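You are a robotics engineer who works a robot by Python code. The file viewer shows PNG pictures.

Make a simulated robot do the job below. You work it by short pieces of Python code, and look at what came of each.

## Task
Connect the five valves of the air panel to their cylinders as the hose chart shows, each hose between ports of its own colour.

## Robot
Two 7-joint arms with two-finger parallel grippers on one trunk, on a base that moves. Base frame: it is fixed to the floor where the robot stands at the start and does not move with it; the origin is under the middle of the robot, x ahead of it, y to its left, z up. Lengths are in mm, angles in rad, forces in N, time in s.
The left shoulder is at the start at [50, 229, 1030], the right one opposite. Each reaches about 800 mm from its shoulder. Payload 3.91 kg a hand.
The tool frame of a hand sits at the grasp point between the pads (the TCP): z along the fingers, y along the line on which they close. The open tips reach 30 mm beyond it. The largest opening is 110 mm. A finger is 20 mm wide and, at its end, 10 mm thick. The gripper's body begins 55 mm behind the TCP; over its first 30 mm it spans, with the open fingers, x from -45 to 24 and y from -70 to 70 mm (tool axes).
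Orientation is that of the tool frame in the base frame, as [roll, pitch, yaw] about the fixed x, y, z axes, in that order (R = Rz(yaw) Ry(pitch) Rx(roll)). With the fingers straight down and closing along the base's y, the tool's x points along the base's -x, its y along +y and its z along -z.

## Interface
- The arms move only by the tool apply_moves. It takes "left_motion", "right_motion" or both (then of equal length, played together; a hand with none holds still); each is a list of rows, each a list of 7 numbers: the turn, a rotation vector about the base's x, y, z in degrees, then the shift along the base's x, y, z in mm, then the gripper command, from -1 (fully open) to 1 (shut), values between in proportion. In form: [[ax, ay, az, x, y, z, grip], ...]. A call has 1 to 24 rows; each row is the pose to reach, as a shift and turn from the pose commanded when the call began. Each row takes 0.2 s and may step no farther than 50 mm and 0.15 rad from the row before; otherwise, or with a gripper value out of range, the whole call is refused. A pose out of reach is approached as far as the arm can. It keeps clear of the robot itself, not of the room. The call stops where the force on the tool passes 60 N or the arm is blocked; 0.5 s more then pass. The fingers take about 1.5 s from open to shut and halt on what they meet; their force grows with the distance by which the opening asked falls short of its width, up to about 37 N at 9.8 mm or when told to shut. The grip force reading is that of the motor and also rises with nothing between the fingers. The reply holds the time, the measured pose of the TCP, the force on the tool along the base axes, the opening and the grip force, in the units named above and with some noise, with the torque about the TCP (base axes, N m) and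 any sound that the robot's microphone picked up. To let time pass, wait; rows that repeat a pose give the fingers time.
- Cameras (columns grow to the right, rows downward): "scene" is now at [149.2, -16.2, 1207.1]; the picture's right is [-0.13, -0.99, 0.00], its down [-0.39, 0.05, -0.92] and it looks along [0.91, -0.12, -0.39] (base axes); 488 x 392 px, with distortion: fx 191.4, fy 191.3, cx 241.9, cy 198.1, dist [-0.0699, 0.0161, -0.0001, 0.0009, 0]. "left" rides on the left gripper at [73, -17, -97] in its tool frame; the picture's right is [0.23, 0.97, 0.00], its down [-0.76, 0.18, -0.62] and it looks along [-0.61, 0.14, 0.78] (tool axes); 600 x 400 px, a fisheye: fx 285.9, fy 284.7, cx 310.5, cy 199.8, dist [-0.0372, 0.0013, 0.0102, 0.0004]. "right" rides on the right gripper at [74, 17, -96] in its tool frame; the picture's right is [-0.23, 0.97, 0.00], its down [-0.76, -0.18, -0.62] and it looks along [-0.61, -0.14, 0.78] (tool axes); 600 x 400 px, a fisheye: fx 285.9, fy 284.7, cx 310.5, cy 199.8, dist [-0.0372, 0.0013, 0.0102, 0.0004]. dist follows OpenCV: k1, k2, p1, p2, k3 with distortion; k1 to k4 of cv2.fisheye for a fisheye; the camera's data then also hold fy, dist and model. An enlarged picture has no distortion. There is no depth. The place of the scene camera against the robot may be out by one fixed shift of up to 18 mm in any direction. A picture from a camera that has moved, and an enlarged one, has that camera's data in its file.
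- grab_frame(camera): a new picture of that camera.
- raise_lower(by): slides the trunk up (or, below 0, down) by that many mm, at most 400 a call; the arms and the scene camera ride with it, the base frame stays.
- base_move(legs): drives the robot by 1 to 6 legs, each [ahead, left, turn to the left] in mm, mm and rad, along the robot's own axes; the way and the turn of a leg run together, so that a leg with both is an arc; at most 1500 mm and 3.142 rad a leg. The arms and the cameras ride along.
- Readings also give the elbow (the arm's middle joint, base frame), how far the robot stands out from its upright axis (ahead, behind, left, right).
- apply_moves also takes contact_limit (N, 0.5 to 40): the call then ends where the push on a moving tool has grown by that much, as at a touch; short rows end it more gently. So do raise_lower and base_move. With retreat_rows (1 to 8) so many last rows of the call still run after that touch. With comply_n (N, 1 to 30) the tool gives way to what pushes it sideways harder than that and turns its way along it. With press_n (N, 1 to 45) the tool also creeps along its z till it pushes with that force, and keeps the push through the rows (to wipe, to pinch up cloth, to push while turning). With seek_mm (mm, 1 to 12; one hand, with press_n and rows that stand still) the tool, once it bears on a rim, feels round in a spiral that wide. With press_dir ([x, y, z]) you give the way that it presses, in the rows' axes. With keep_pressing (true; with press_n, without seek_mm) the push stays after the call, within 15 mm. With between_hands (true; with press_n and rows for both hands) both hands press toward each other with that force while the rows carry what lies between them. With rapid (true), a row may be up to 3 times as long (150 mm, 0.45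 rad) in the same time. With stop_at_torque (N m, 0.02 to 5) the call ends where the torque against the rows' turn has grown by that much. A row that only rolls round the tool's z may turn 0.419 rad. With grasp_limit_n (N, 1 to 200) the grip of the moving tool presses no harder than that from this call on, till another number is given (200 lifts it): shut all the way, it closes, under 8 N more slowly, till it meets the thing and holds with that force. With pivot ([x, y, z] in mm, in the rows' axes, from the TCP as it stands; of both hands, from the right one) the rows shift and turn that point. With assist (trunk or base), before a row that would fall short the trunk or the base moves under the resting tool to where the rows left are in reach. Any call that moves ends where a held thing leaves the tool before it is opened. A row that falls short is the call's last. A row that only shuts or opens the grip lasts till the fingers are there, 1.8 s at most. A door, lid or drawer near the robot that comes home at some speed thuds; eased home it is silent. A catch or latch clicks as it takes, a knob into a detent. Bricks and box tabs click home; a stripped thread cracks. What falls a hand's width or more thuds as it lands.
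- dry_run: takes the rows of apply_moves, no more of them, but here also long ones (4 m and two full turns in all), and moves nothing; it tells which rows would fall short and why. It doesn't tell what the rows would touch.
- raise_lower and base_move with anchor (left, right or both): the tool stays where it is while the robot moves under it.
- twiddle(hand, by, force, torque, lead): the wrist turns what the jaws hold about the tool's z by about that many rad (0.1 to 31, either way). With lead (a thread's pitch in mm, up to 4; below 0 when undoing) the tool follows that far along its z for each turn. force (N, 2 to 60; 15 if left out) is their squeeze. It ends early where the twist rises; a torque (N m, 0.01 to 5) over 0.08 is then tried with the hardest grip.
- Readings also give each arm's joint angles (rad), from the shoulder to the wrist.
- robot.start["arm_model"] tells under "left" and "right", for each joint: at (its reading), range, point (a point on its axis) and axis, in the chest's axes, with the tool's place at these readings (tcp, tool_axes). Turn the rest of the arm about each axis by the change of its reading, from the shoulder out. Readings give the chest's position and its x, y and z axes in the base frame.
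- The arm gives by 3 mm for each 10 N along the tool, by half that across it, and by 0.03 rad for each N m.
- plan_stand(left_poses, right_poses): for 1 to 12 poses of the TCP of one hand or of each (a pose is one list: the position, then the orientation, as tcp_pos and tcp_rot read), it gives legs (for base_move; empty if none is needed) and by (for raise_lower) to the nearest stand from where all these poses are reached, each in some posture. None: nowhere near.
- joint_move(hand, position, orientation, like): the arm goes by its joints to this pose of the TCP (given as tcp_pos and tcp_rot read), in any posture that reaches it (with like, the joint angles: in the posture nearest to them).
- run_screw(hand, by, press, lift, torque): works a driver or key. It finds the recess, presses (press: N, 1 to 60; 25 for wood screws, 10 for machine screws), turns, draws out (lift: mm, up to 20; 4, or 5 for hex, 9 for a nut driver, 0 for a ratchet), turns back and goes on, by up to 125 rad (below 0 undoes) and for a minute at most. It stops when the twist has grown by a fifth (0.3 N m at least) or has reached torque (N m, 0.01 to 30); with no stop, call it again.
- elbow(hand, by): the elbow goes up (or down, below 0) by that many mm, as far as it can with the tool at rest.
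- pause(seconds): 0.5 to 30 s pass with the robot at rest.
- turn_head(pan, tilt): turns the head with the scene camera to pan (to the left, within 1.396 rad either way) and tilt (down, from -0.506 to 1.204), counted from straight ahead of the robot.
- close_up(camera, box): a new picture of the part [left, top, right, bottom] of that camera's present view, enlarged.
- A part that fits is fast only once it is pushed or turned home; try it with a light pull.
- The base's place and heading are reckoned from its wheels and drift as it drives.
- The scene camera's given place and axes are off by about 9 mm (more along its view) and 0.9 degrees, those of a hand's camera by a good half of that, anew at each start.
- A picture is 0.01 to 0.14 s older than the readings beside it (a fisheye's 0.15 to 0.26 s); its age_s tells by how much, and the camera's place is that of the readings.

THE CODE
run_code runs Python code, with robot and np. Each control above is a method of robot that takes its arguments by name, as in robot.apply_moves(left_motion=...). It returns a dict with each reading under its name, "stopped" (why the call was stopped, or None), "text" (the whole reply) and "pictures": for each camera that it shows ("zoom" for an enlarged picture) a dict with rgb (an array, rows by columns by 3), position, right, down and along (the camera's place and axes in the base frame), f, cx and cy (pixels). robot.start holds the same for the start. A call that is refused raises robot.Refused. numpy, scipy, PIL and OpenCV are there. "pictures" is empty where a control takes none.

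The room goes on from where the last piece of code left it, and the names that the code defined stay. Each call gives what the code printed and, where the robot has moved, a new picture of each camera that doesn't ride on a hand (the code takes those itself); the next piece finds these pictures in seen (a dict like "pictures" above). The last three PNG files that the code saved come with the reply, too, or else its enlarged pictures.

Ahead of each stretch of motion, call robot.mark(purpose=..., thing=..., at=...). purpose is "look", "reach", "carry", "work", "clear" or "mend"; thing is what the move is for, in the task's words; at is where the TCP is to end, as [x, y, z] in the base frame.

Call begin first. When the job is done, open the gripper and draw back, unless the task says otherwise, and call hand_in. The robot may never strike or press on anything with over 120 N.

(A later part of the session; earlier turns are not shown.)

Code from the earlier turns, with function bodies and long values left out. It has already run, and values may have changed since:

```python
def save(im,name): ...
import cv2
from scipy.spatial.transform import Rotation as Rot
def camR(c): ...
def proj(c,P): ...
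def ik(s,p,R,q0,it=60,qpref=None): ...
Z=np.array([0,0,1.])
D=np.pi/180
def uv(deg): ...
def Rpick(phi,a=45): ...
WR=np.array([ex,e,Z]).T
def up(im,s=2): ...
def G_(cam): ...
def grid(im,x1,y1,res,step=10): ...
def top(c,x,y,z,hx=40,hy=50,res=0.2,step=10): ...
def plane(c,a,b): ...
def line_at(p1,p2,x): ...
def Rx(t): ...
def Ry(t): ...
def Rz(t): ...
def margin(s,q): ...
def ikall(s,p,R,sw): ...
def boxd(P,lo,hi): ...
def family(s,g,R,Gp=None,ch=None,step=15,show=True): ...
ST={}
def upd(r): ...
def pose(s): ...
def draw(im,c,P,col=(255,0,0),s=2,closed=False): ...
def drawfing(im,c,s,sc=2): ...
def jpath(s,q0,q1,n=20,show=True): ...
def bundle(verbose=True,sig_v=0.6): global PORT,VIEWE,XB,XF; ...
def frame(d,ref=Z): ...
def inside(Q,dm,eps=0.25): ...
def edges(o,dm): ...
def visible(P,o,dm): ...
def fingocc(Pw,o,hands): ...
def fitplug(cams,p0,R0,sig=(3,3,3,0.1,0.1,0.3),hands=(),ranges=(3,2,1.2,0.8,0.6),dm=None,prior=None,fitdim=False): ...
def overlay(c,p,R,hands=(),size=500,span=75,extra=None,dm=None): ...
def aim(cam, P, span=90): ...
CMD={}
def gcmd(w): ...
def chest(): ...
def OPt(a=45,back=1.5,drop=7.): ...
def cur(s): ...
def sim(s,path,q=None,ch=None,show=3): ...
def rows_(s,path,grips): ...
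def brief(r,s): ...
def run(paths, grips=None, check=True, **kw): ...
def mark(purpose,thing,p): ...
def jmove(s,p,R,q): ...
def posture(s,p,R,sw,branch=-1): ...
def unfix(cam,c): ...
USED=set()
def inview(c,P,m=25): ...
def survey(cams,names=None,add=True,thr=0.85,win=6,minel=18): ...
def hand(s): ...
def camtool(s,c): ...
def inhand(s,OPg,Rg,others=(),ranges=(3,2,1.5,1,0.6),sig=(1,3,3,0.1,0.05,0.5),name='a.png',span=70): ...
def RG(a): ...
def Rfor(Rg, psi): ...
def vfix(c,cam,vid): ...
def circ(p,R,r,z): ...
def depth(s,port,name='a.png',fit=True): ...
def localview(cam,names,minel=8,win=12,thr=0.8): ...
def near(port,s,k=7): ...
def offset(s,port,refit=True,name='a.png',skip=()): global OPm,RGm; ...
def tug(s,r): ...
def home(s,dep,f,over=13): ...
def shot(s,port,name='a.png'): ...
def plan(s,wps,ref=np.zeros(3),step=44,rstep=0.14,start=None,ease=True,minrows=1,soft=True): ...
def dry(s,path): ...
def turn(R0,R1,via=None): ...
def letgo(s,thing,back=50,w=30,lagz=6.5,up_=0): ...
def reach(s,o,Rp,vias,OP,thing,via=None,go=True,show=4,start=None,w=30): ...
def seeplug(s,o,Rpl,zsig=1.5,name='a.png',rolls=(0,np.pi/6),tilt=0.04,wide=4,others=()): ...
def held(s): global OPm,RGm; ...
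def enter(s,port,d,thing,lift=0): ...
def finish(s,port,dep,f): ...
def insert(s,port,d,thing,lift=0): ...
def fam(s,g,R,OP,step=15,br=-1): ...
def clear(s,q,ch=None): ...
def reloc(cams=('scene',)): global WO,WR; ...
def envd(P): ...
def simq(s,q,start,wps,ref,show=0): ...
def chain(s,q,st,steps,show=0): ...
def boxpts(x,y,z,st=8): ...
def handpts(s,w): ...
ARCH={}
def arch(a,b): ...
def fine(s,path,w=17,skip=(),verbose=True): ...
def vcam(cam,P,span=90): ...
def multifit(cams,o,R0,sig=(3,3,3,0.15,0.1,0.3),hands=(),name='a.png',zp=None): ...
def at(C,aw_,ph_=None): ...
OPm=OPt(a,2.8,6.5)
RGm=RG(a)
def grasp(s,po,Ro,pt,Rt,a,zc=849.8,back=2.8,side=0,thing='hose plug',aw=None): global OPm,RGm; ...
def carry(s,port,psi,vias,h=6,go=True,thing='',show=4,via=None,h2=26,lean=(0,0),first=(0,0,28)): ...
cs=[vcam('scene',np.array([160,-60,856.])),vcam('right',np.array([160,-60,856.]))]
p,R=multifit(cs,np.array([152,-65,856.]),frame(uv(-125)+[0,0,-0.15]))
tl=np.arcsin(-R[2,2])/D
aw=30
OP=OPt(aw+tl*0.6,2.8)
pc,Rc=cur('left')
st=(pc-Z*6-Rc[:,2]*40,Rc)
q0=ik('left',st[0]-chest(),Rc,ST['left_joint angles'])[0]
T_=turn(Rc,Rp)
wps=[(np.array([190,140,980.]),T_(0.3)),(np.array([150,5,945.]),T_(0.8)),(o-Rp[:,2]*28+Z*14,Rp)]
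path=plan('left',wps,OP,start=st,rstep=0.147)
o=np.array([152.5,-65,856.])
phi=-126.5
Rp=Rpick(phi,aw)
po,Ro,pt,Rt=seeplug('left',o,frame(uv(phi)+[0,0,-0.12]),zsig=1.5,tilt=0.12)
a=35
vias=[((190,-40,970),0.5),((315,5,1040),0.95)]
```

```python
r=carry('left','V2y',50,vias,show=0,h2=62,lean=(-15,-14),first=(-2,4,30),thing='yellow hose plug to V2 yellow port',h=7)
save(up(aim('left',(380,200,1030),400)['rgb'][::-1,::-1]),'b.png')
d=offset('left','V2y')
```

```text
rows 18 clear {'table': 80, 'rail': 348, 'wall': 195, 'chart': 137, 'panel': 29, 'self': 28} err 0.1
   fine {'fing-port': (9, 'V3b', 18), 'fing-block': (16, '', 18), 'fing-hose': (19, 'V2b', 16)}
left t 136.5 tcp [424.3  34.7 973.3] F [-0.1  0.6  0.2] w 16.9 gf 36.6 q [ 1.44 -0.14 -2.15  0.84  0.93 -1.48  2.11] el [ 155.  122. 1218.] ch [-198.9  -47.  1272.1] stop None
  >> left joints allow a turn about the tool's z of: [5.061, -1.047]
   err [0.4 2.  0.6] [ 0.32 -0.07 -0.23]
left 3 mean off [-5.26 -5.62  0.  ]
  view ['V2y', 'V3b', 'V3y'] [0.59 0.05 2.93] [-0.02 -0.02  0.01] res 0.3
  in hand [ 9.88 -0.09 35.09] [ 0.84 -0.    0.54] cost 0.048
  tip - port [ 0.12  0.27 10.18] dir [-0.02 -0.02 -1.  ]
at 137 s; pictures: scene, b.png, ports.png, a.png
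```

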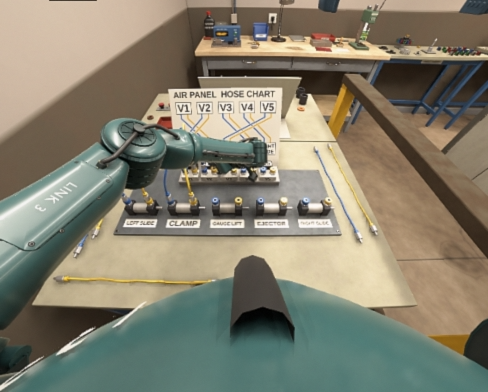

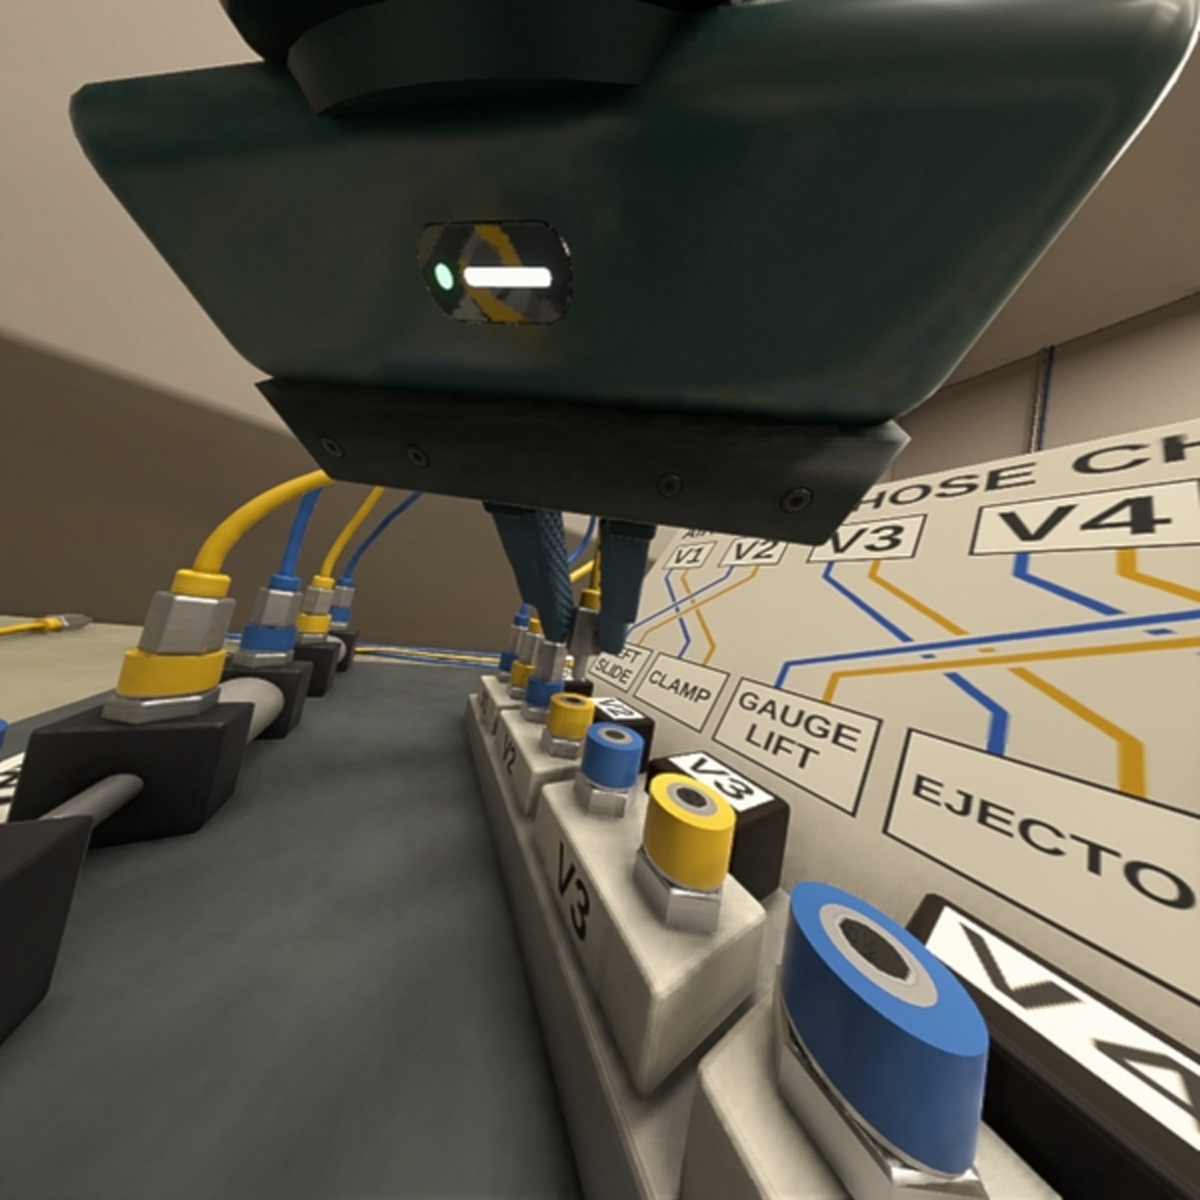

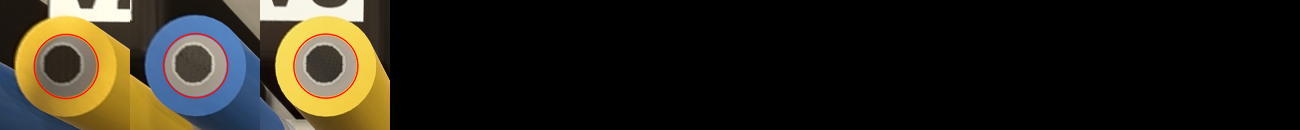

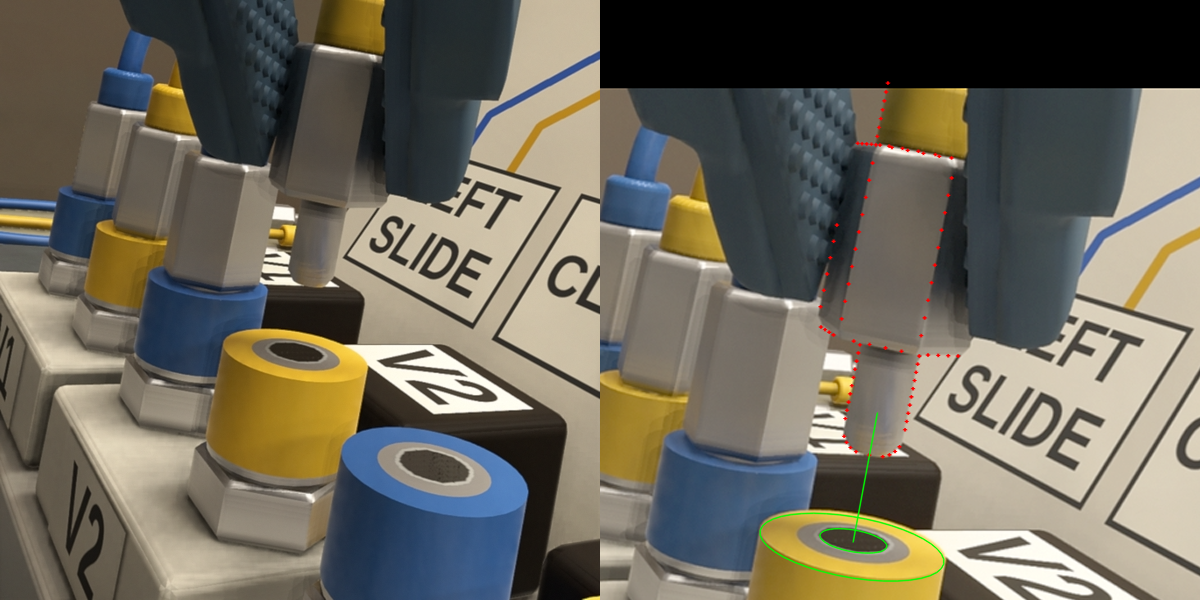

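```python
d=insert('left','V2y',d+[0.4,0.4,-2.4],'yellow hose plug into V2 yellow port')
```

```text
left t 137.9 tcp [422.6  33.1 962.8] F [-0.8  1.7  3.2] w 16.9 gf 36.8 q [ 1.4  -0.16 -2.15  0.79  0.92 -1.46  2.11] el [ 153.  117. 1212.] ch [-199.4  -46.8 1272.2] stop None
  >> left joints allow a turn about the tool's z of: [5.061, -1.047]
   err [-0.7  1.   3.4] [ 0.41 -0.23  0.02]
entered 2.8 F [-0.8  1.7  3.2]
left t 139.6 tcp [422.9  32.7 952.7] F [-5.5  1.6 26.2] w 16.9 gf 37.3 q [ 1.33 -0.18 -2.11  0.71  0.83 -1.46  2.1 ] el [ 144.  108. 1196.] ch [-201.6  -48.2 1274.2] stop None
  >> left joints allow a turn about the tool's z of: [5.061, -1.047]
  >> heard: snap
   err [-0.4  0.7 15.9] [ 1.22 -1.5   0.04]
left t 140.5 tcp [424.7  34.  956.8] F [  4.5   3.7 -11.8] w 16.9 gf 37.0 q [ 1.36 -0.14 -2.08  0.79  0.84 -1.47  2.1 ] el [ 149.  120. 1205.] ch [-197.5  -48.2 1275.2] stop None
  >> left joints allow a turn about the tool's z of: [5.061, -1.047]
   err [ 1.4  2.  -2.9] [-0.32  0.24 -0.24]
SEATED V2y
at 141 s; pictures: scene, a.png
```

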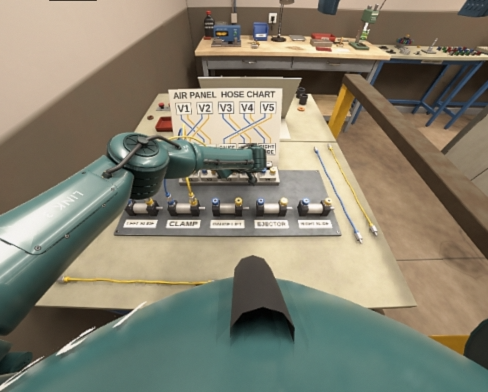

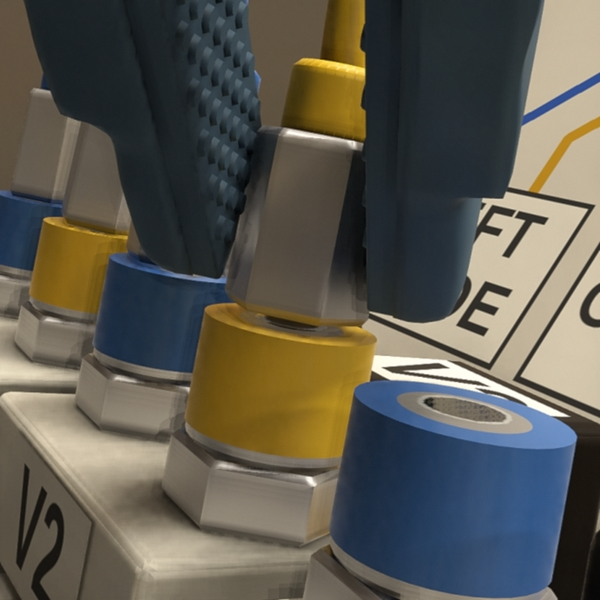

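```python
pc,Rc=cur('left');mark('mend','yellow hose plug in V2 yellow port',pose('left')[0]-Z*3)
r=run({'left':[(pc-Z*z,Rc) for z in(6,11,15,19,21)]},check=False,contact_limit=38)
CMD['left']=(pc-Z*21,Rc)
shot('left','V2y')
```

```text
left t 141.8 tcp [423.8  32.1 952.5] F [-2.8  3.5 23.9] w 16.9 gf 36.7 q [ 1.33 -0.17 -2.09  0.72  0.81 -1.46  2.09] el [ 144.  107. 1193.] ch [-200.8  -47.3 1274.1] stop None
  >> left joints allow a turn about the tool's z of: [5.061, -1.047]
   err [ 0.4  0.  13.8] [ 1.18 -1.46 -0.02]
at 142 s; pictures: scene, a.png
```

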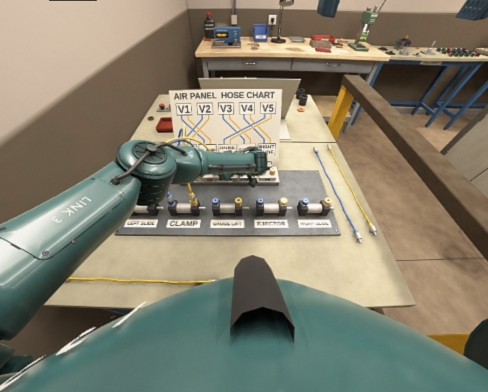

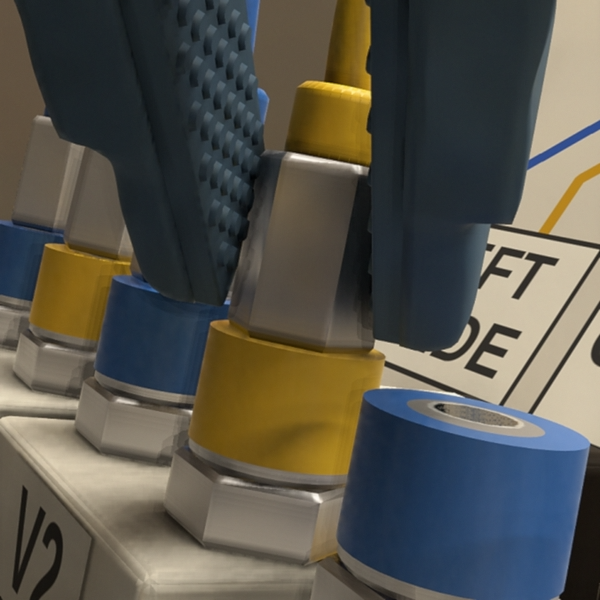

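```python
def tug(s,r):
    f=(np.array(r[s+'_wrist_force'])@WR)[2];pc,Rc=cur(s);lag=camtool(s,G_(s))[0][2]-pc[2] if CMD.get(s) else f*0.5
    r=run({s:[(pc+Z*z,Rc) for z in [lag*0.7,lag+4,lag+4]]},check=False);CMD[s]=(pc+Z*(lag+4),Rc);return r
ARCH['V2y']=arch('V2y','LSy')
r=letgo('left','yellow hose plug in V2 yellow port',back=50,lagz=-13,w=26,up_=10)
def seats(cam,names,name='a.png',size=300):
    t=[]
    for n in names:
        P=PORT[n]+Z*3;c=aim(cam,P,45);u0=proj(c,P)[0];ppm=np.linalg.norm(proj(c,P+c['right'])-proj(c,P));k=size/(45*ppm);up_=proj(c,P+Z)[0]-u0
        M=cv2.getRotationMatrix2D((float(u0[0]),float(u0[1])),np.arctan2(up_[0],-up_[1])/D,k);M[:,2]+=size/2-u0
        im=cv2.warpAffine((255*(c['rgb']/255.)**0.75).astype(np.uint8),M,(size,size),flags=cv2.INTER_CUBIC);cv2.putText(im,n,(4,18),0,0.6,(255,0,0),2);t.append(im)
    t+=[t[0]*0]*(-len(t)%4);save(np.vstack([np.hstack(t[i:i+4]) for i in range(0,len(t),4)]),name)
seats('left',['V1b','V1y','V2b','V2y','LSb','LSy','CLb','CLy'])
```

```text
left t 143.3 tcp [395.9   1.  990. ] F [-1.  -0.1 -0.7] w 25.7 gf 0.1 q [ 1.42 -0.15 -2.02  0.92  0.84 -1.62  2.15] el [ 153.  113. 1219.] ch [-198.7  -48.  1274.6] stop None
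  >> left joints allow a turn about the tool's z of: [5.236, -1.396]
   err [-1.1  0.3 -0.4] [ 0.02 -0.43  0.14]
at 143 s; pictures: scene, a.png
```

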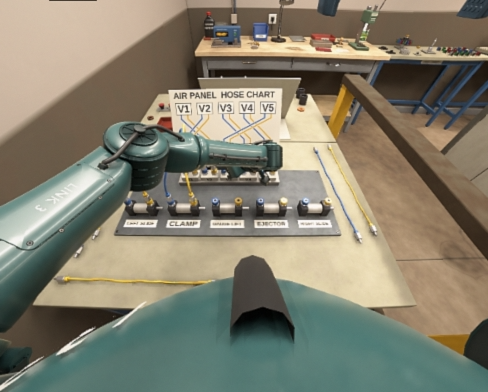

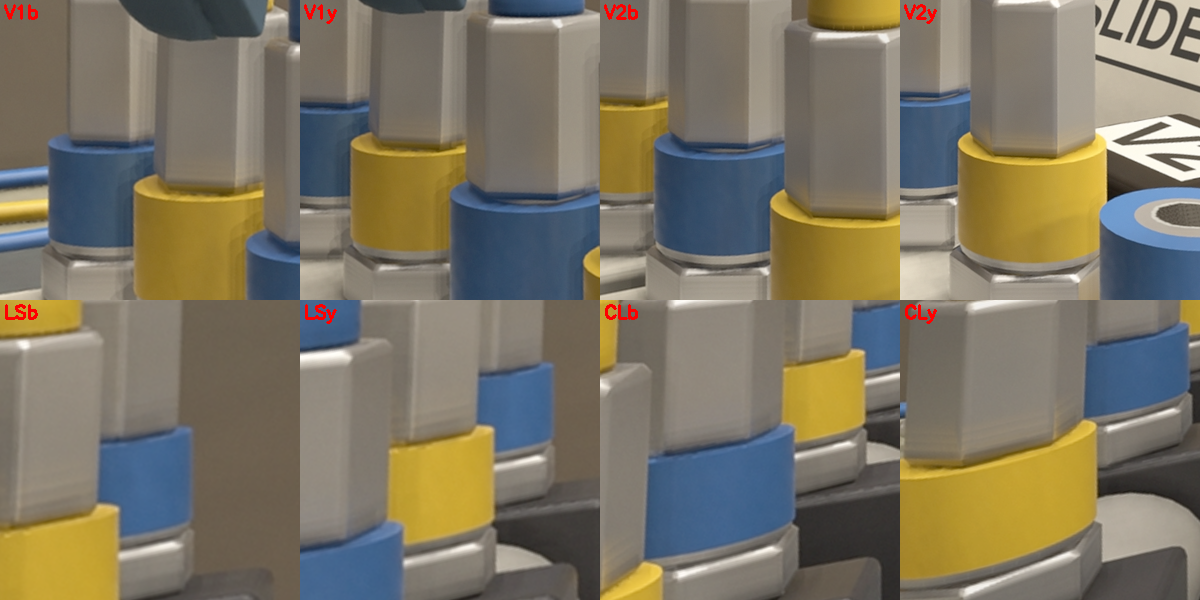

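```python
def gaps(cam,names,ref=None,name='a.png',size=600,span=30):
    e=localview(cam,ref or near(names[0],cam,7),minel=8);t=[]
    for n in names:
        P=PORT[n]+Z*1;c=aim(cam,P,span);c['position']=c['position']+e[:3];c['right'],c['down'],c['along']=(Rot.from_rotvec(e[3:]).as_matrix()@camR(c)).T
        v=c['position']-P;v[2]=0;v/=np.linalg.norm(v);u=np.cross(Z,v);g=(np.arange(size)-size/2)*span/size
        A,B=np.meshgrid(g,-g);Q=PORT[n]+v*8+A[...,None]*u+B[...,None]*Z;U=proj(c,Q.reshape(-1,3)).reshape(size,size,2).astype(np.float32)
        im=(255*(cv2.remap(c['rgb'],U[...,0],U[...,1],cv2.INTER_CUBIC)/255.)**0.7).astype(np.uint8)
        for z in range(-5,6):i=int(size/2-z*size/span);cv2.line(im,(size//2-(25 if z==0 else 8),i),(size//2+(25 if z==0 else 8),i),(255,0,0),1)
        cv2.putText(im,n,(4,size//4+22),0,0.7,(255,0,0),2);t.append(im[size//4:3*size//4])
    t+=[t[0]*0]*(len(t)%2);save(np.vstack([np.hstack(t[i:i+2]) for i in range(0,len(t),2)]),name)
gaps('left',['V1b','V1y','V2b','V2y','CLb','CLy','LSb','LSy'],ref=['V3b','V3y','V4b','GLb'])
```

```text
left 4 mean off [1.44 7.22 0.  ]
  view ['V3b', 'V3y', 'V4b', 'GLb'] [ 4.99  3.15 -5.61] [-0.01  0.04 -0.05] res 0.3
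at 143 s; pictures: ports.png, a.png
```

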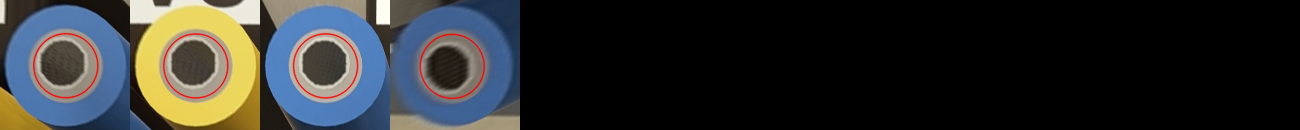

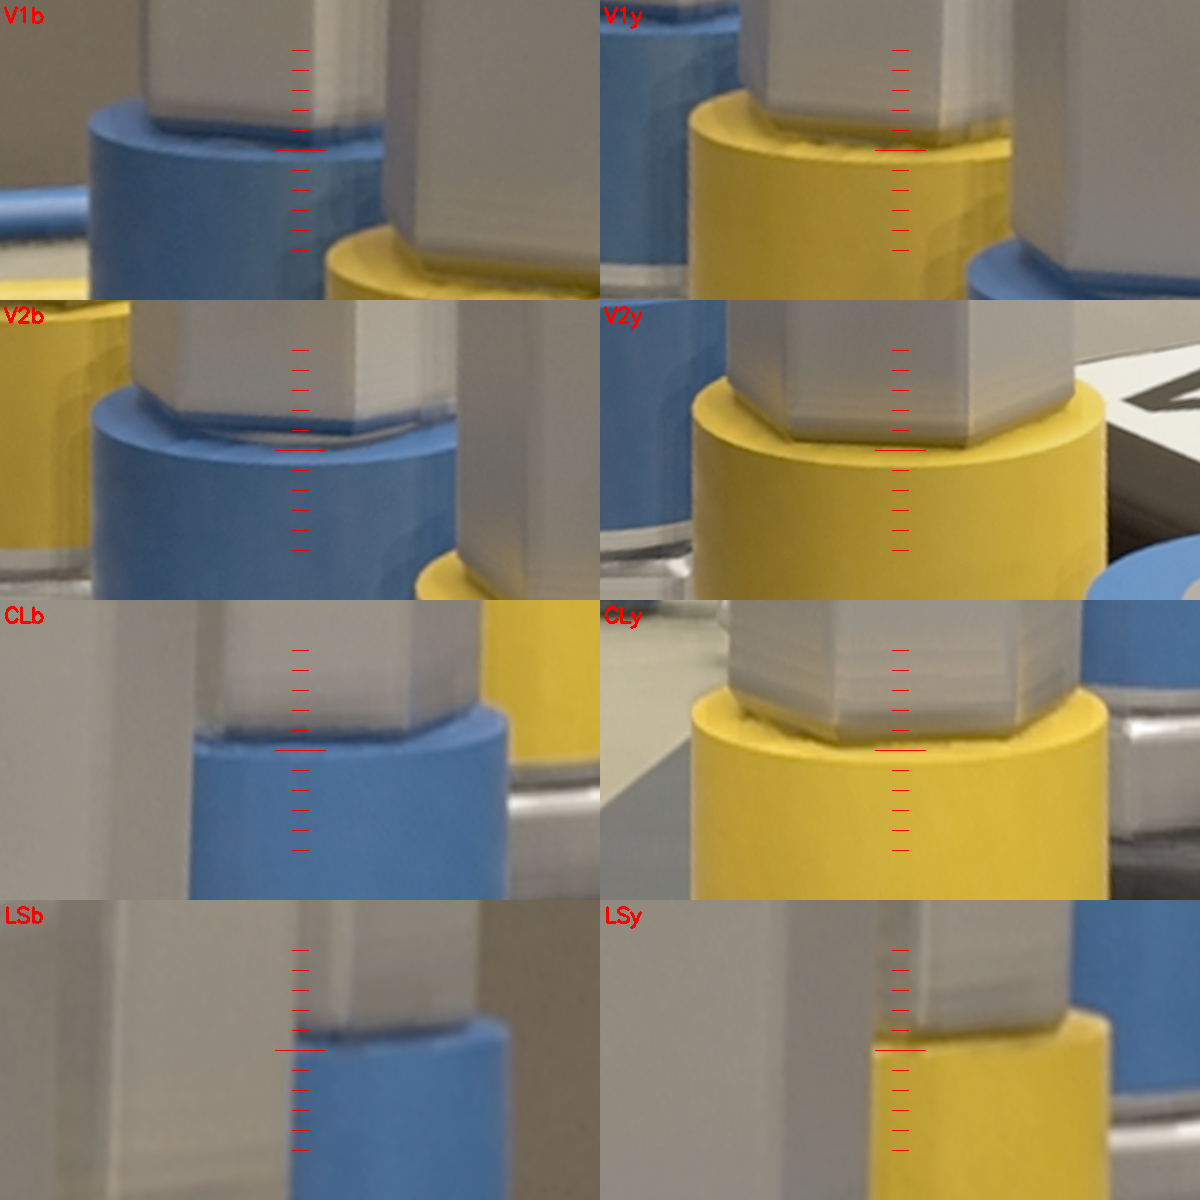

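```python
Rr=vcam('right',np.array([185,460,856.]),200);save(top(Rr,200,455,856,hx=90,hy=70,res=0.25),'b.png')
Rr=vcam('right',np.array([203,438,856.]))
p,R=multifit([Rr],np.array([203,437,856.]),frame(uv(180)),zp=(856,0.7,0.02))
o=p.copy();phi=np.arctan2(R[1,2],R[0,2])/D
a=30;Rp=Rpick(phi,a);OP=OPt(a,2.8);fine('left',[(o-Rp@OP,Rp)],28)
pc,Rc=cur('left');T_=turn(Rc,Rp)
wps=[(np.array([290,0,1010.]),T_(0.15)),(np.array([170,130,985.]),T_(0.5)),(np.array([160,340,945.]),T_(0.9)),(o-Rp[:,2]*28+Z*14,Rp)]
path=plan('left',wps,OP,rstep=0.147);sim('left',path,show=2);fine('left',path,28);dry('left',path+[(o-Rp@OP,Rp)])
```

```text
right 4 mean off [0.33 0.53 0.  ]
  view ['GLb', 'GLy', 'EJb', 'EJy'] [ 0.13 -0.05 -0.87] [-0.01  0.02 -0.06] res 1.0
right 4 mean off [0.33 0.53 0.  ]
  view ['GLb', 'GLy', 'EJb', 'EJy'] [ 0.13 -0.05 -0.88] [-0.01  0.02 -0.06] res 1.0
  cost 0.1226 [65] [199.56 434.42 855.87] phi -166.7 dz -0.006
   fine {}
1 [ 337.  -12. 1025.] [ 1.52 -0.04 -1.92  1.29  0.94 -1.76  2.21] [ 159.  149. 1251.] 0.1
3 [ 258.   -4. 1042.] [ 1.55  0.12 -1.81  1.68  1.09 -1.84  2.28] [ 161.  200. 1263.] 0.0
5 [ 199.   59. 1033.] [ 1.52  0.43 -1.76  2.02  1.18 -1.76  2.23] [ 141.  292. 1257.] 0.0
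7 [ 175.  140. 1018.] [ 1.5   0.8  -1.75  2.16  1.28 -1.59  1.91] [  81.  389. 1255.] 0.1
9 [ 176.  226. 1003.] [ 1.48  1.08 -1.75  2.03  1.46 -1.48  1.4 ] [  15.  444. 1256.] 0.1
11 [180. 312. 983.] [ 1.44  1.18 -1.76  1.76  1.65 -1.51  0.9 ] [ -15.  461. 1254.] 0.1
13 [197. 391. 952.] [ 1.38  1.11 -1.79  1.33  1.76 -1.58  0.46] [   3.  450. 1240.] 0.0
15 [234. 438. 922.] [ 1.29  0.87 -1.79  0.76  1.82 -1.65  0.1 ] [  57.  405. 1210.] 0.1
17 [239. 444. 918.] [ 1.27  0.82 -1.79  0.66  1.83 -1.66  0.04] [  65.  395. 1204.] 0.0
rows 18 clear {'table': 98, 'rail': 335, 'wall': 36, 'chart': 195, 'panel': 54, 'self': 32} err 0.1
   fine {}
DRY every row is in reach
at 143 s; pictures: scene, b.png, ports.png, a.png
```

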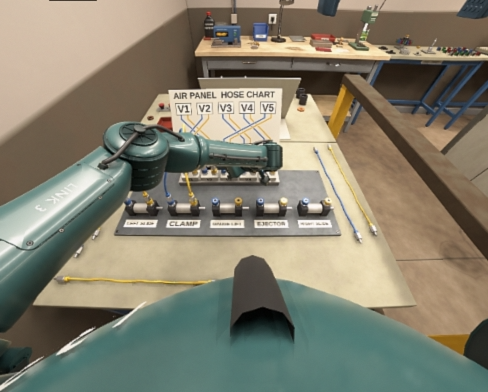

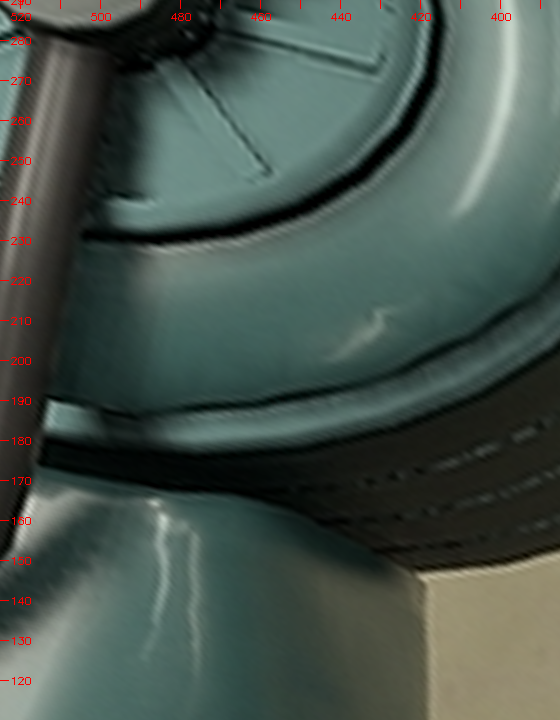

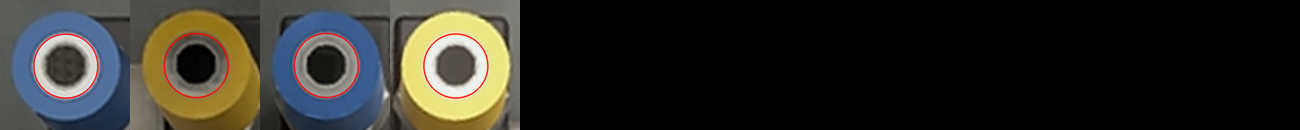

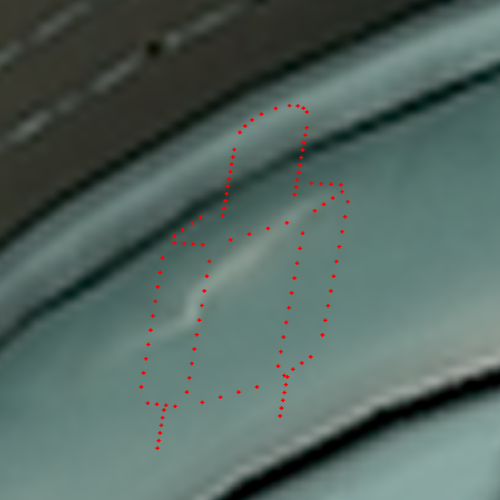

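```python
print(USED, list(ARCH.keys()))
g=robot.grab_frame(camera='scene')
print(g.keys())
from PIL import Image
Image.fromarray(g['pictures']['scene']['rgb']).resize((976,784),Image.LANCZOS).save('s.png')
```

```text
{'LSy', 'LSb', 'V2b', 'V2y', 'CLb', 'CLy', 'V1b', 'V1y'} ['V1y', 'V1b', 'V2b', 'V2y']
dict_keys(['stopped', 'text', 'taken', 'pictures'])
at 143 s; pictures: s.png
```

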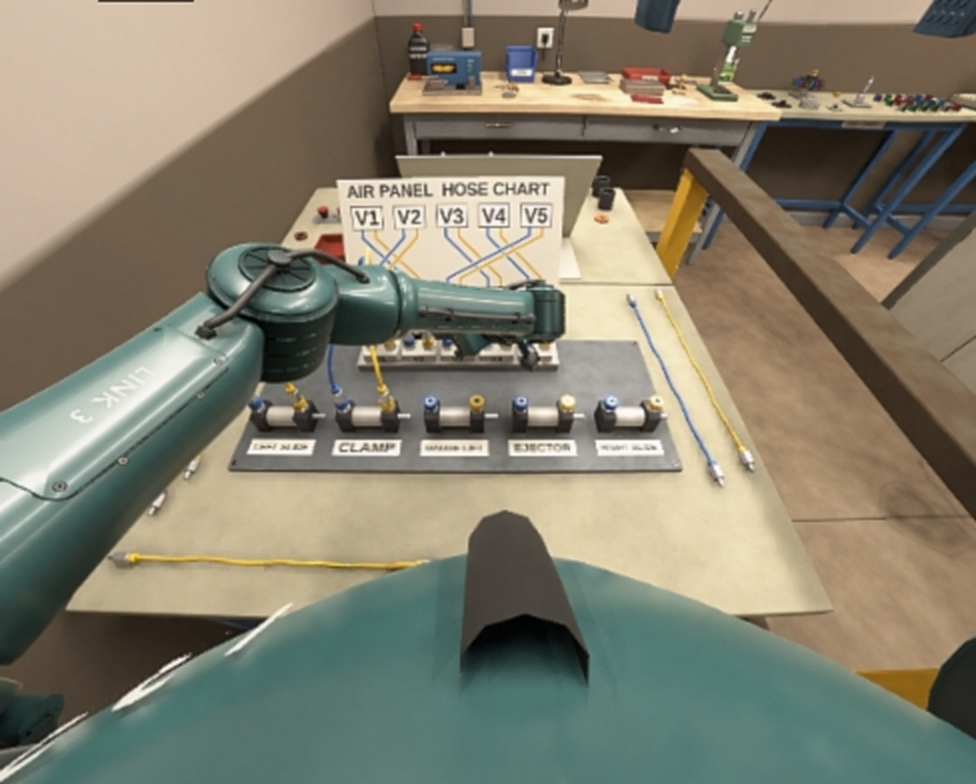

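```python
o=np.array([200,436,856.]);phi=180;Rp=Rpick(phi,30);OP=OPt(30,2.8)
reach('left',o,Rp,[((290,0,1010),.15),((170,130,985),.5),((160,340,945),.9)],OP,'yellow hose',go=False,show=2)
c=aim('scene',np.array([170,460,856.]),160);save(c['rgb'],'a.png')
```

```text
1 [ 338.  -12. 1025.] [ 1.52 -0.04 -1.93  1.29  0.94 -1.76  2.2 ] [ 159.  149. 1252.] 0.1
3 [ 260.   -6. 1042.] [ 1.55  0.11 -1.82  1.67  1.09 -1.84  2.24] [ 161.  196. 1265.] 0.0
5 [ 201.   56. 1033.] [ 1.54  0.4  -1.78  2.01  1.18 -1.76  2.16] [ 144.  285. 1261.] 0.0
7 [ 176.  135. 1018.] [ 1.52  0.76 -1.78  2.15  1.27 -1.6   1.82] [  90.  379. 1259.] 0.0
9 [ 177.  221. 1003.] [ 1.51  1.03 -1.79  2.04  1.44 -1.5   1.3 ] [  27.  437. 1260.] 0.1
11 [181. 306. 984.] [ 1.49  1.14 -1.81  1.78  1.6  -1.53  0.78] [  -3.  455. 1257.] 0.0
13 [198. 384. 953.] [ 1.42  1.08 -1.84  1.38  1.69 -1.59  0.33] [  12.  445. 1244.] 0.0
15 [236. 431. 922.] [ 1.32  0.86 -1.85  0.86  1.75 -1.63 -0.02] [  59.  404. 1217.] 0.1
17 [240. 436. 918.] [ 1.31  0.83 -1.85  0.78  1.76 -1.64 -0.07] [  67.  396. 1211.] 0.0
rows 18 clear {'table': 98, 'rail': 335, 'wall': 42, 'chart': 194, 'panel': 45, 'self': 32} err 0.1
at 143 s; pictures: a.png
```

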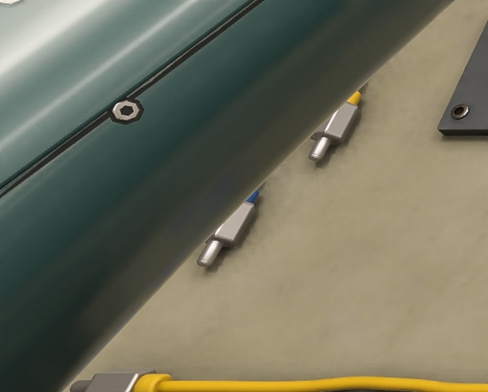

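```python
c=aim('scene',o,80)
p4,R4=multifit([c],o,frame(uv(180)),zp=(856,.7,.02))
pc,Rc=cur('left');T_=turn(Rc,Rp)
wps=[(np.array(p,float),T_(t)) for p,t in [((290,0,1010),.15),((170,130,985),.5),((160,340,945),.9)]]+[(o-Rp[:,2]*28+Z*14,Rp)]
path=plan('left',wps,OP,rstep=.147);_=fine('left',path,30)
```

```text
cost 0.068 [77] [203.27 433.   855.98] phi 179.7 dz 0.004
   fine {}
at 143 s; pictures: a.png
```

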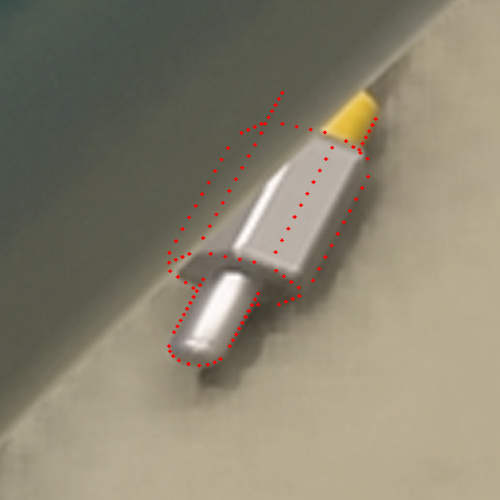

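```python
o=np.array([202.5,433.5,856.]);phi=180;Rp=Rpick(phi,30)
r=reach('left',o,Rp,[((290,0,1010),.15),((170,130,985),.5),((160,340,945),.9)],OP,'yellow hose for V4 / RIGHT SLIDE',show=0)
po,Ro,pt,Rt=seeplug('left',o,frame(uv(phi)),zsig=2)
save(robot.grab_frame(camera='left')['pictures']['left']['rgb'],'b.png')
```

```text
rows 18 clear {'table': 98, 'rail': 335, 'wall': 42, 'chart': 194, 'panel': 44, 'self': 32} err 0.1
DRY every row is in reach
left t 147.3 tcp [243.4 433.1 917.7] F [-0.2  0.8  0.2] w 30.0 gf 0.0 q [ 1.31  0.82 -1.86  0.77  1.77 -1.63 -0.07] el [  68.  393. 1212.] ch [-199.4  -48.6 1275.1] stop None
  >> left joints allow a turn about the tool's z of: [2.793, -3.142]
   err [ 0.4 -0.4 -0.5] [-0.03  0.02 -0.17]
  cost 0.0185 [121] [201.26 432.57 856.63] phi 179.7 dz 0.003 roll -3
at 147 s; pictures: scene, a.png, b.png
```

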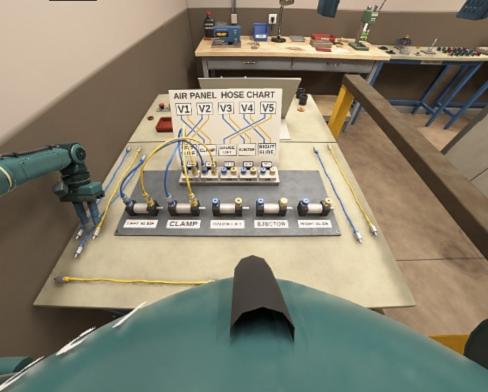

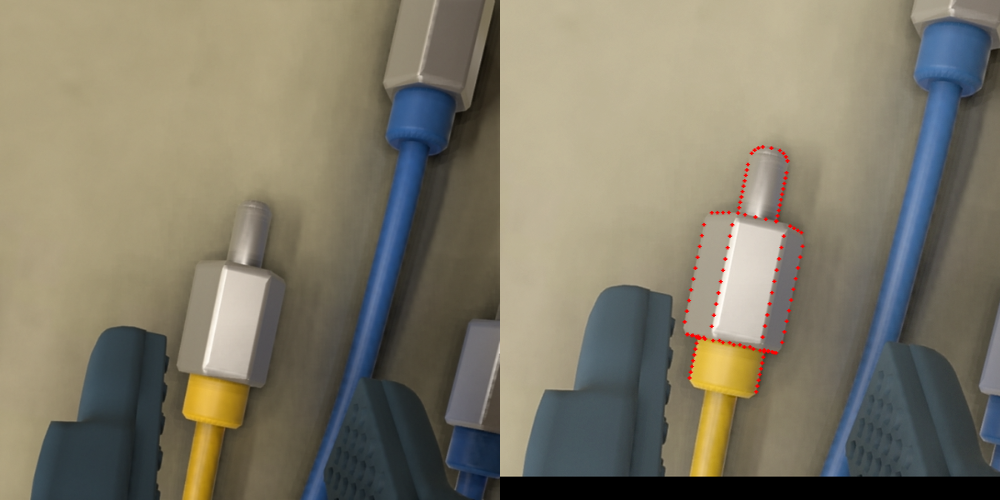

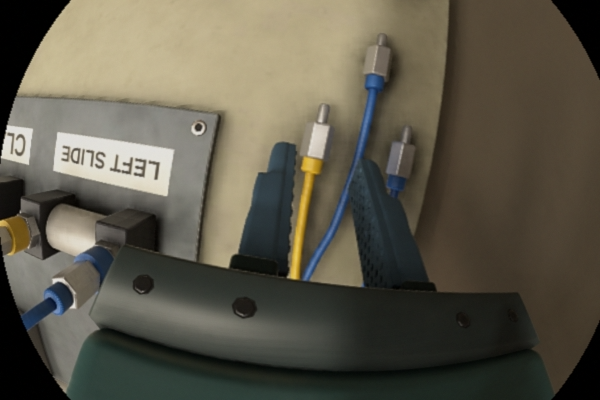

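```python
c=aim('left',np.array([205,450,853.]),140)
im=top(c,205,450,853,hx=70,hy=60,res=0.2)
save(im,'a.png')
c2=aim('scene',np.array([400,450,853.]),600);save(c2['rgb'],'b.png')
```

```text
at 147 s; pictures: a.png, b.png
```

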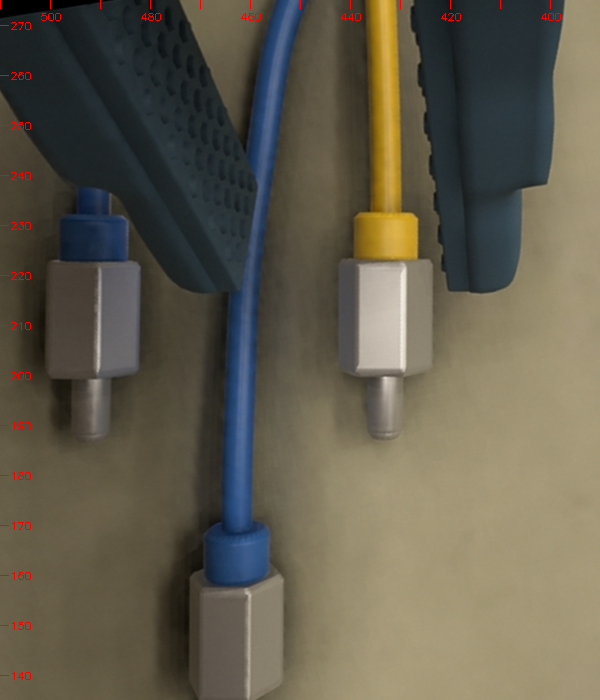

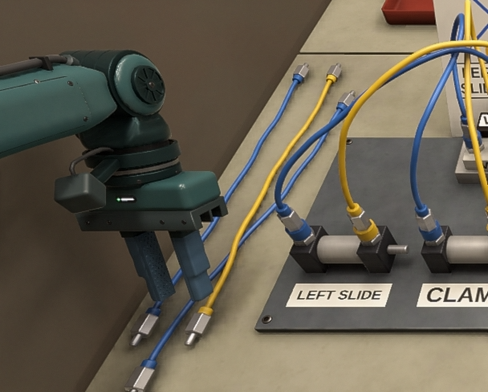

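```python
r=grasp('left',po,Ro,pt,Rt,30,side=1.5,thing='yellow hose for V4 / RIGHT SLIDE')
print(OPm,RGm[:,2])
pc,Rc=cur('left');o1=pc+Rc@OPm
pa=plan('left',[(o1+[-8,0,28],Rc),(np.array([90,430,935.]),Rc)],OPm,rstep=.147);q1=sim('left',pa,show=2)
```

```text
shift [-14.72  -2.95 -37.17] turn [ 0.16  0.02 -0.23]
left t 148.6 tcp [227.4 429.8 881.1] F [-0.  -0.2  0. ] w 30.0 gf 0.1 q [ 1.28  0.82 -1.94  0.8   1.82 -1.54 -0.06] el [  68.  396. 1195.] ch [-199.6  -46.7 1268.9] stop None
  >> left joints allow a turn about the tool's z of: [2.967, -3.142]
   err [-0.8 -0.7  0. ] [-0.14  0.    0.03]
left t 149.8 tcp [227.3 430.  881. ] F [-0.3  0.3  1.4] w 16.8 gf 36.6 q [ 1.28  0.82 -1.94  0.8   1.82 -1.54 -0.06] el [  68.  396. 1195.] ch [-199.6  -46.8 1268.8] stop None
  >> left joints allow a turn about the tool's z of: [2.967, -3.142]
   err [-1.  -0.5 -0.1] [-0.09  0.06  0.11]
  held [11.45 -0.26 33.66] [ 0.87 -0.    0.5 ] cost 0.024 axis over corner 7.6
[11.45 -0.26 33.66] [0.87 0.   0.5 ]
1 [204. 431. 929.] [ 1.42  0.99 -1.96  1.1   1.78 -1.6   0.07] [  32.  431. 1233.] 0.1
3 [142. 430. 956.] [ 1.51  1.23 -1.98  1.46  1.71 -1.62  0.19] [ -30.  469. 1254.] 0.0
5 [117. 430. 958.] [ 1.52  1.31 -1.98  1.56  1.68 -1.62  0.22] [ -53.  477. 1256.] 0.1
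6 [117. 430. 958.] [ 1.52  1.31 -1.98  1.56  1.68 -1.62  0.22] [ -53.  477. 1256.] 0.0
rows 7 clear {'table': 81, 'rail': 761, 'wall': 19, 'chart': 218, 'panel': 29, 'self': 132} err 0.1
at 150 s; pictures: scene, a.png
```

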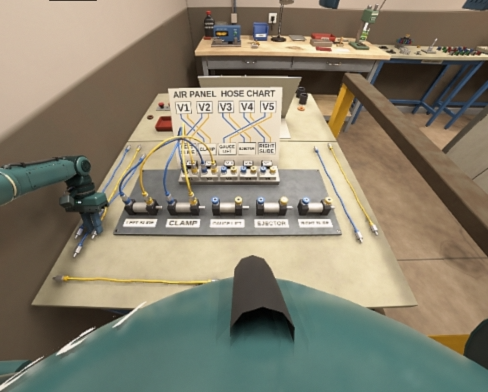

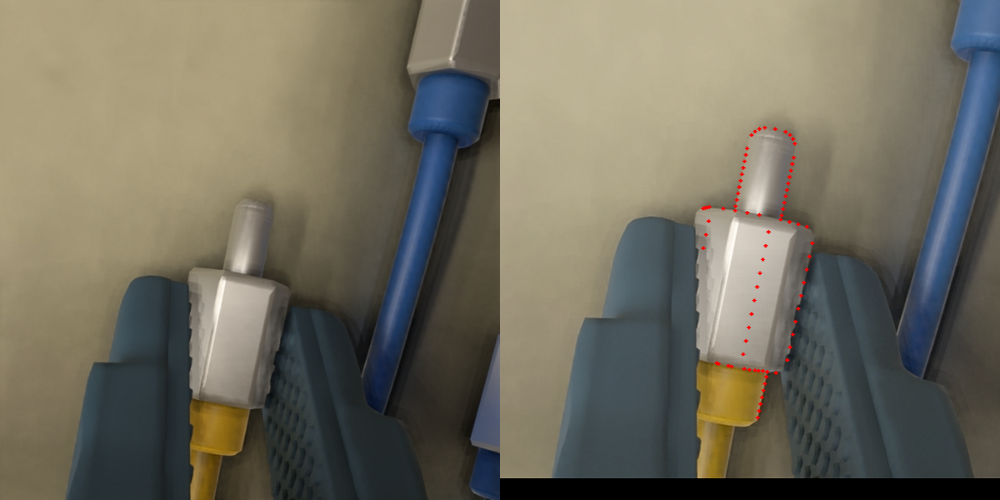

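```python
def tract(heads,tail,L=450,n=40):
    T=np.array(tail,float);out=[]
    for a,b in zip(heads[:-1],heads[1:]):
        for t in np.linspace(0,1,n):
            h=np.array(a)+(np.array(b)-np.array(a))*t;Lh=np.sqrt(L*L-(h[2]-856)**2);v=h[:2]-T;dd=np.linalg.norm(v)
            if dd>Lh:T=T+v/dd*(dd-Lh)
            out.append(T.copy())
    return np.array(out)
pa=plan('left',[(o1+[-8,0,28],Rc),(np.array([120,420,940.]),Rc)],OPm,rstep=.147);q1=sim('left',pa,show=0)
for psi in(-30,-45,-60):
    print('psi',psi)
    Ri=Rfor(RGm,psi);T_=turn(Rc,Ri)
    pb=plan('left',[(np.array([85,280,965.]),T_(.25)),(np.array([60,60,985.]),T_(.65)),(np.array([70,-110,990.]),T_(.9))],OPm,start=pa[-1],rstep=.147);q2=sim('left',pb,q=q1,show=4)
    hov=PORT['RSy']+Z*20
    pcc=plan('left',[(np.array([200,-250,985.]),T_(.97)),(hov+Z*26,T_(.99)),(hov,Ri)],OPm,start=pb[-1],rstep=.147);q3=sim('left',pcc+[(pcc[-1][0]-Z*30,Ri)],q=q2,show=4)
tr=tract([(200,433,856),(-80,420,940),(-115,280,965),(-140,60,985),(-130,-110,990),(70,-110,990),(200,-250,985),(292,-329,960)],(680,440))
print(tr[::14].round())
```

```text
rows 6 clear {'table': 83, 'rail': 762, 'wall': 29, 'chart': 219, 'panel': 30, 'self': 133} err 0.1
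psi -30
3 [100. 274. 998.] [ 1.6   1.43 -1.91  2.23  1.52 -1.36  0.66] [ -87.  487. 1264.] 0.0
7 [  61.  106. 1018.] [ 1.65  0.94 -2.04  2.51  1.04 -1.12  1.39] [  48.  421. 1276.] 35.7
11 [  52.  -68. 1021.] [ 1.46  0.05 -2.1   2.49  0.34 -1.73  2.11] [ 158.  182. 1225.] 0.0
14 [  54. -100. 1020.] [ 1.44 -0.05 -2.1   2.4   0.3  -1.77  2.11] [ 155.  148. 1219.] 0.0
rows 15 clear {'table': 154, 'rail': 373, 'wall': 10, 'chart': 337, 'panel': 117, 'self': -78} err 43.3
3 [ 151. -209. 1015.] [ 1.48 -0.17 -2.01  1.92  0.34 -1.42  1.93] [ 151.  113. 1232.] 0.0
7 [ 270. -317. 1000.] [ 1.38 -0.4  -1.98  1.17  0.38 -0.99  1.69] [ 122.   44. 1208.] 0.0
11 [ 271. -318.  941.] [ 1.13 -0.4  -1.93  1.01  0.14 -0.92  1.63] [  99.   44. 1144.] 0.1
rows 12 clear {'table': 52, 'rail': 161, 'wall': 340, 'chart': 286, 'panel': 37, 'self': -64} err 0.1
psi -45
3 [100. 276. 997.] [ 1.59  1.43 -1.91  2.21  1.56 -1.35  0.56] [ -89.  487. 1264.] 0.0
7 [  62.  108. 1018.] [ 1.59  1.1  -1.99  2.51  1.1  -1.    1.06] [   7.  450. 1263.] 29.3
11 [  55.  -64. 1021.] [ 1.22  0.35 -1.95  2.51  0.16 -1.5   1.62] [ 128.  271. 1161.] 8.4
14 [  57.  -96. 1020.] [ 1.21  0.27 -1.97  2.47  0.07 -1.52  1.62] [ 132.  246. 1153.] 0.0
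rows 15 clear {'table': 154, 'rail': 395, 'wall': 10, 'chart': 337, 'panel': 116, 'self': -53} err 40.4
3 [ 154. -204. 1015.] [ 1.26  0.07 -1.85  1.99  0.18 -1.2   1.52] [ 145.  184. 1169.] 0.0
7 [ 274. -312. 1000.] [ 1.27 -0.23 -1.81  1.25  0.3  -0.76  1.36] [ 133.   92. 1176.] 0.0
11 [ 275. -313.  941.] [ 1.13 -0.26 -1.86  1.1   0.12 -0.66  1.43] [ 114.   83. 1139.] 0.0
rows 12 clear {'table': 52, 'rail': 185, 'wall': 261, 'chart': 263, 'panel': 27, 'self': -39} err 0.1
psi -60
3 [101. 276. 997.] [ 1.59  1.43 -1.91  2.18  1.6  -1.35  0.46] [ -88.  487. 1263.] 0.0
7 [  64.  109. 1017.] [ 1.55  1.2  -1.96  2.51  1.19 -0.92  0.78] [ -20.  465. 1258.] 19.4
11 [  59.  -61. 1021.] [ 1.19  0.57 -1.87  2.51  0.23 -1.13  1.31] [ 100.  334. 1161.] 7.7
14 [  61.  -93. 1020.] [ 1.15  0.48 -1.87  2.47  0.12 -1.16  1.31] [ 107.  308. 1147.] 0.0
rows 15 clear {'table': 152, 'rail': 415, 'wall': 10, 'chart': 336, 'panel': 116, 'self': -20} err 29.4
3 [ 159. -201. 1015.] [ 1.22  0.21 -1.78  1.98  0.26 -0.89  1.22] [ 138.  227. 1160.] 0.0
7 [ 279. -308. 1000.] [ 1.3  -0.15 -1.81  1.23  0.5  -0.46  1.04] [ 141.  116. 1182.] 0.1
11 [ 280. -309.  941.] [ 1.14 -0.19 -1.81  1.08  0.34 -0.35  1.05] [ 122.  106. 1138.] 0.0
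rows 12 clear {'table': 52, 'rail': 209, 'wall': 203, 'chart': 238, 'panel': 26, 'self': -5} err 0.1
[[650. 440.]
 [548. 438.]
 [445. 435.]
 [360. 433.]
 [340. 431.]
 [316. 426.]
 [289. 416.]
 [249. 397.]
 [205. 366.]
 [169. 335.]
 [140. 304.]
 [112. 266.]
 [103. 251.]
 [103. 251.]
 [103. 251.]
 [103. 251.]
 [104. 232.]
 [113. 176.]
 [120. 145.]
 [130. 113.]]
at 150 s; pictures: none, as the robot has not moved
```

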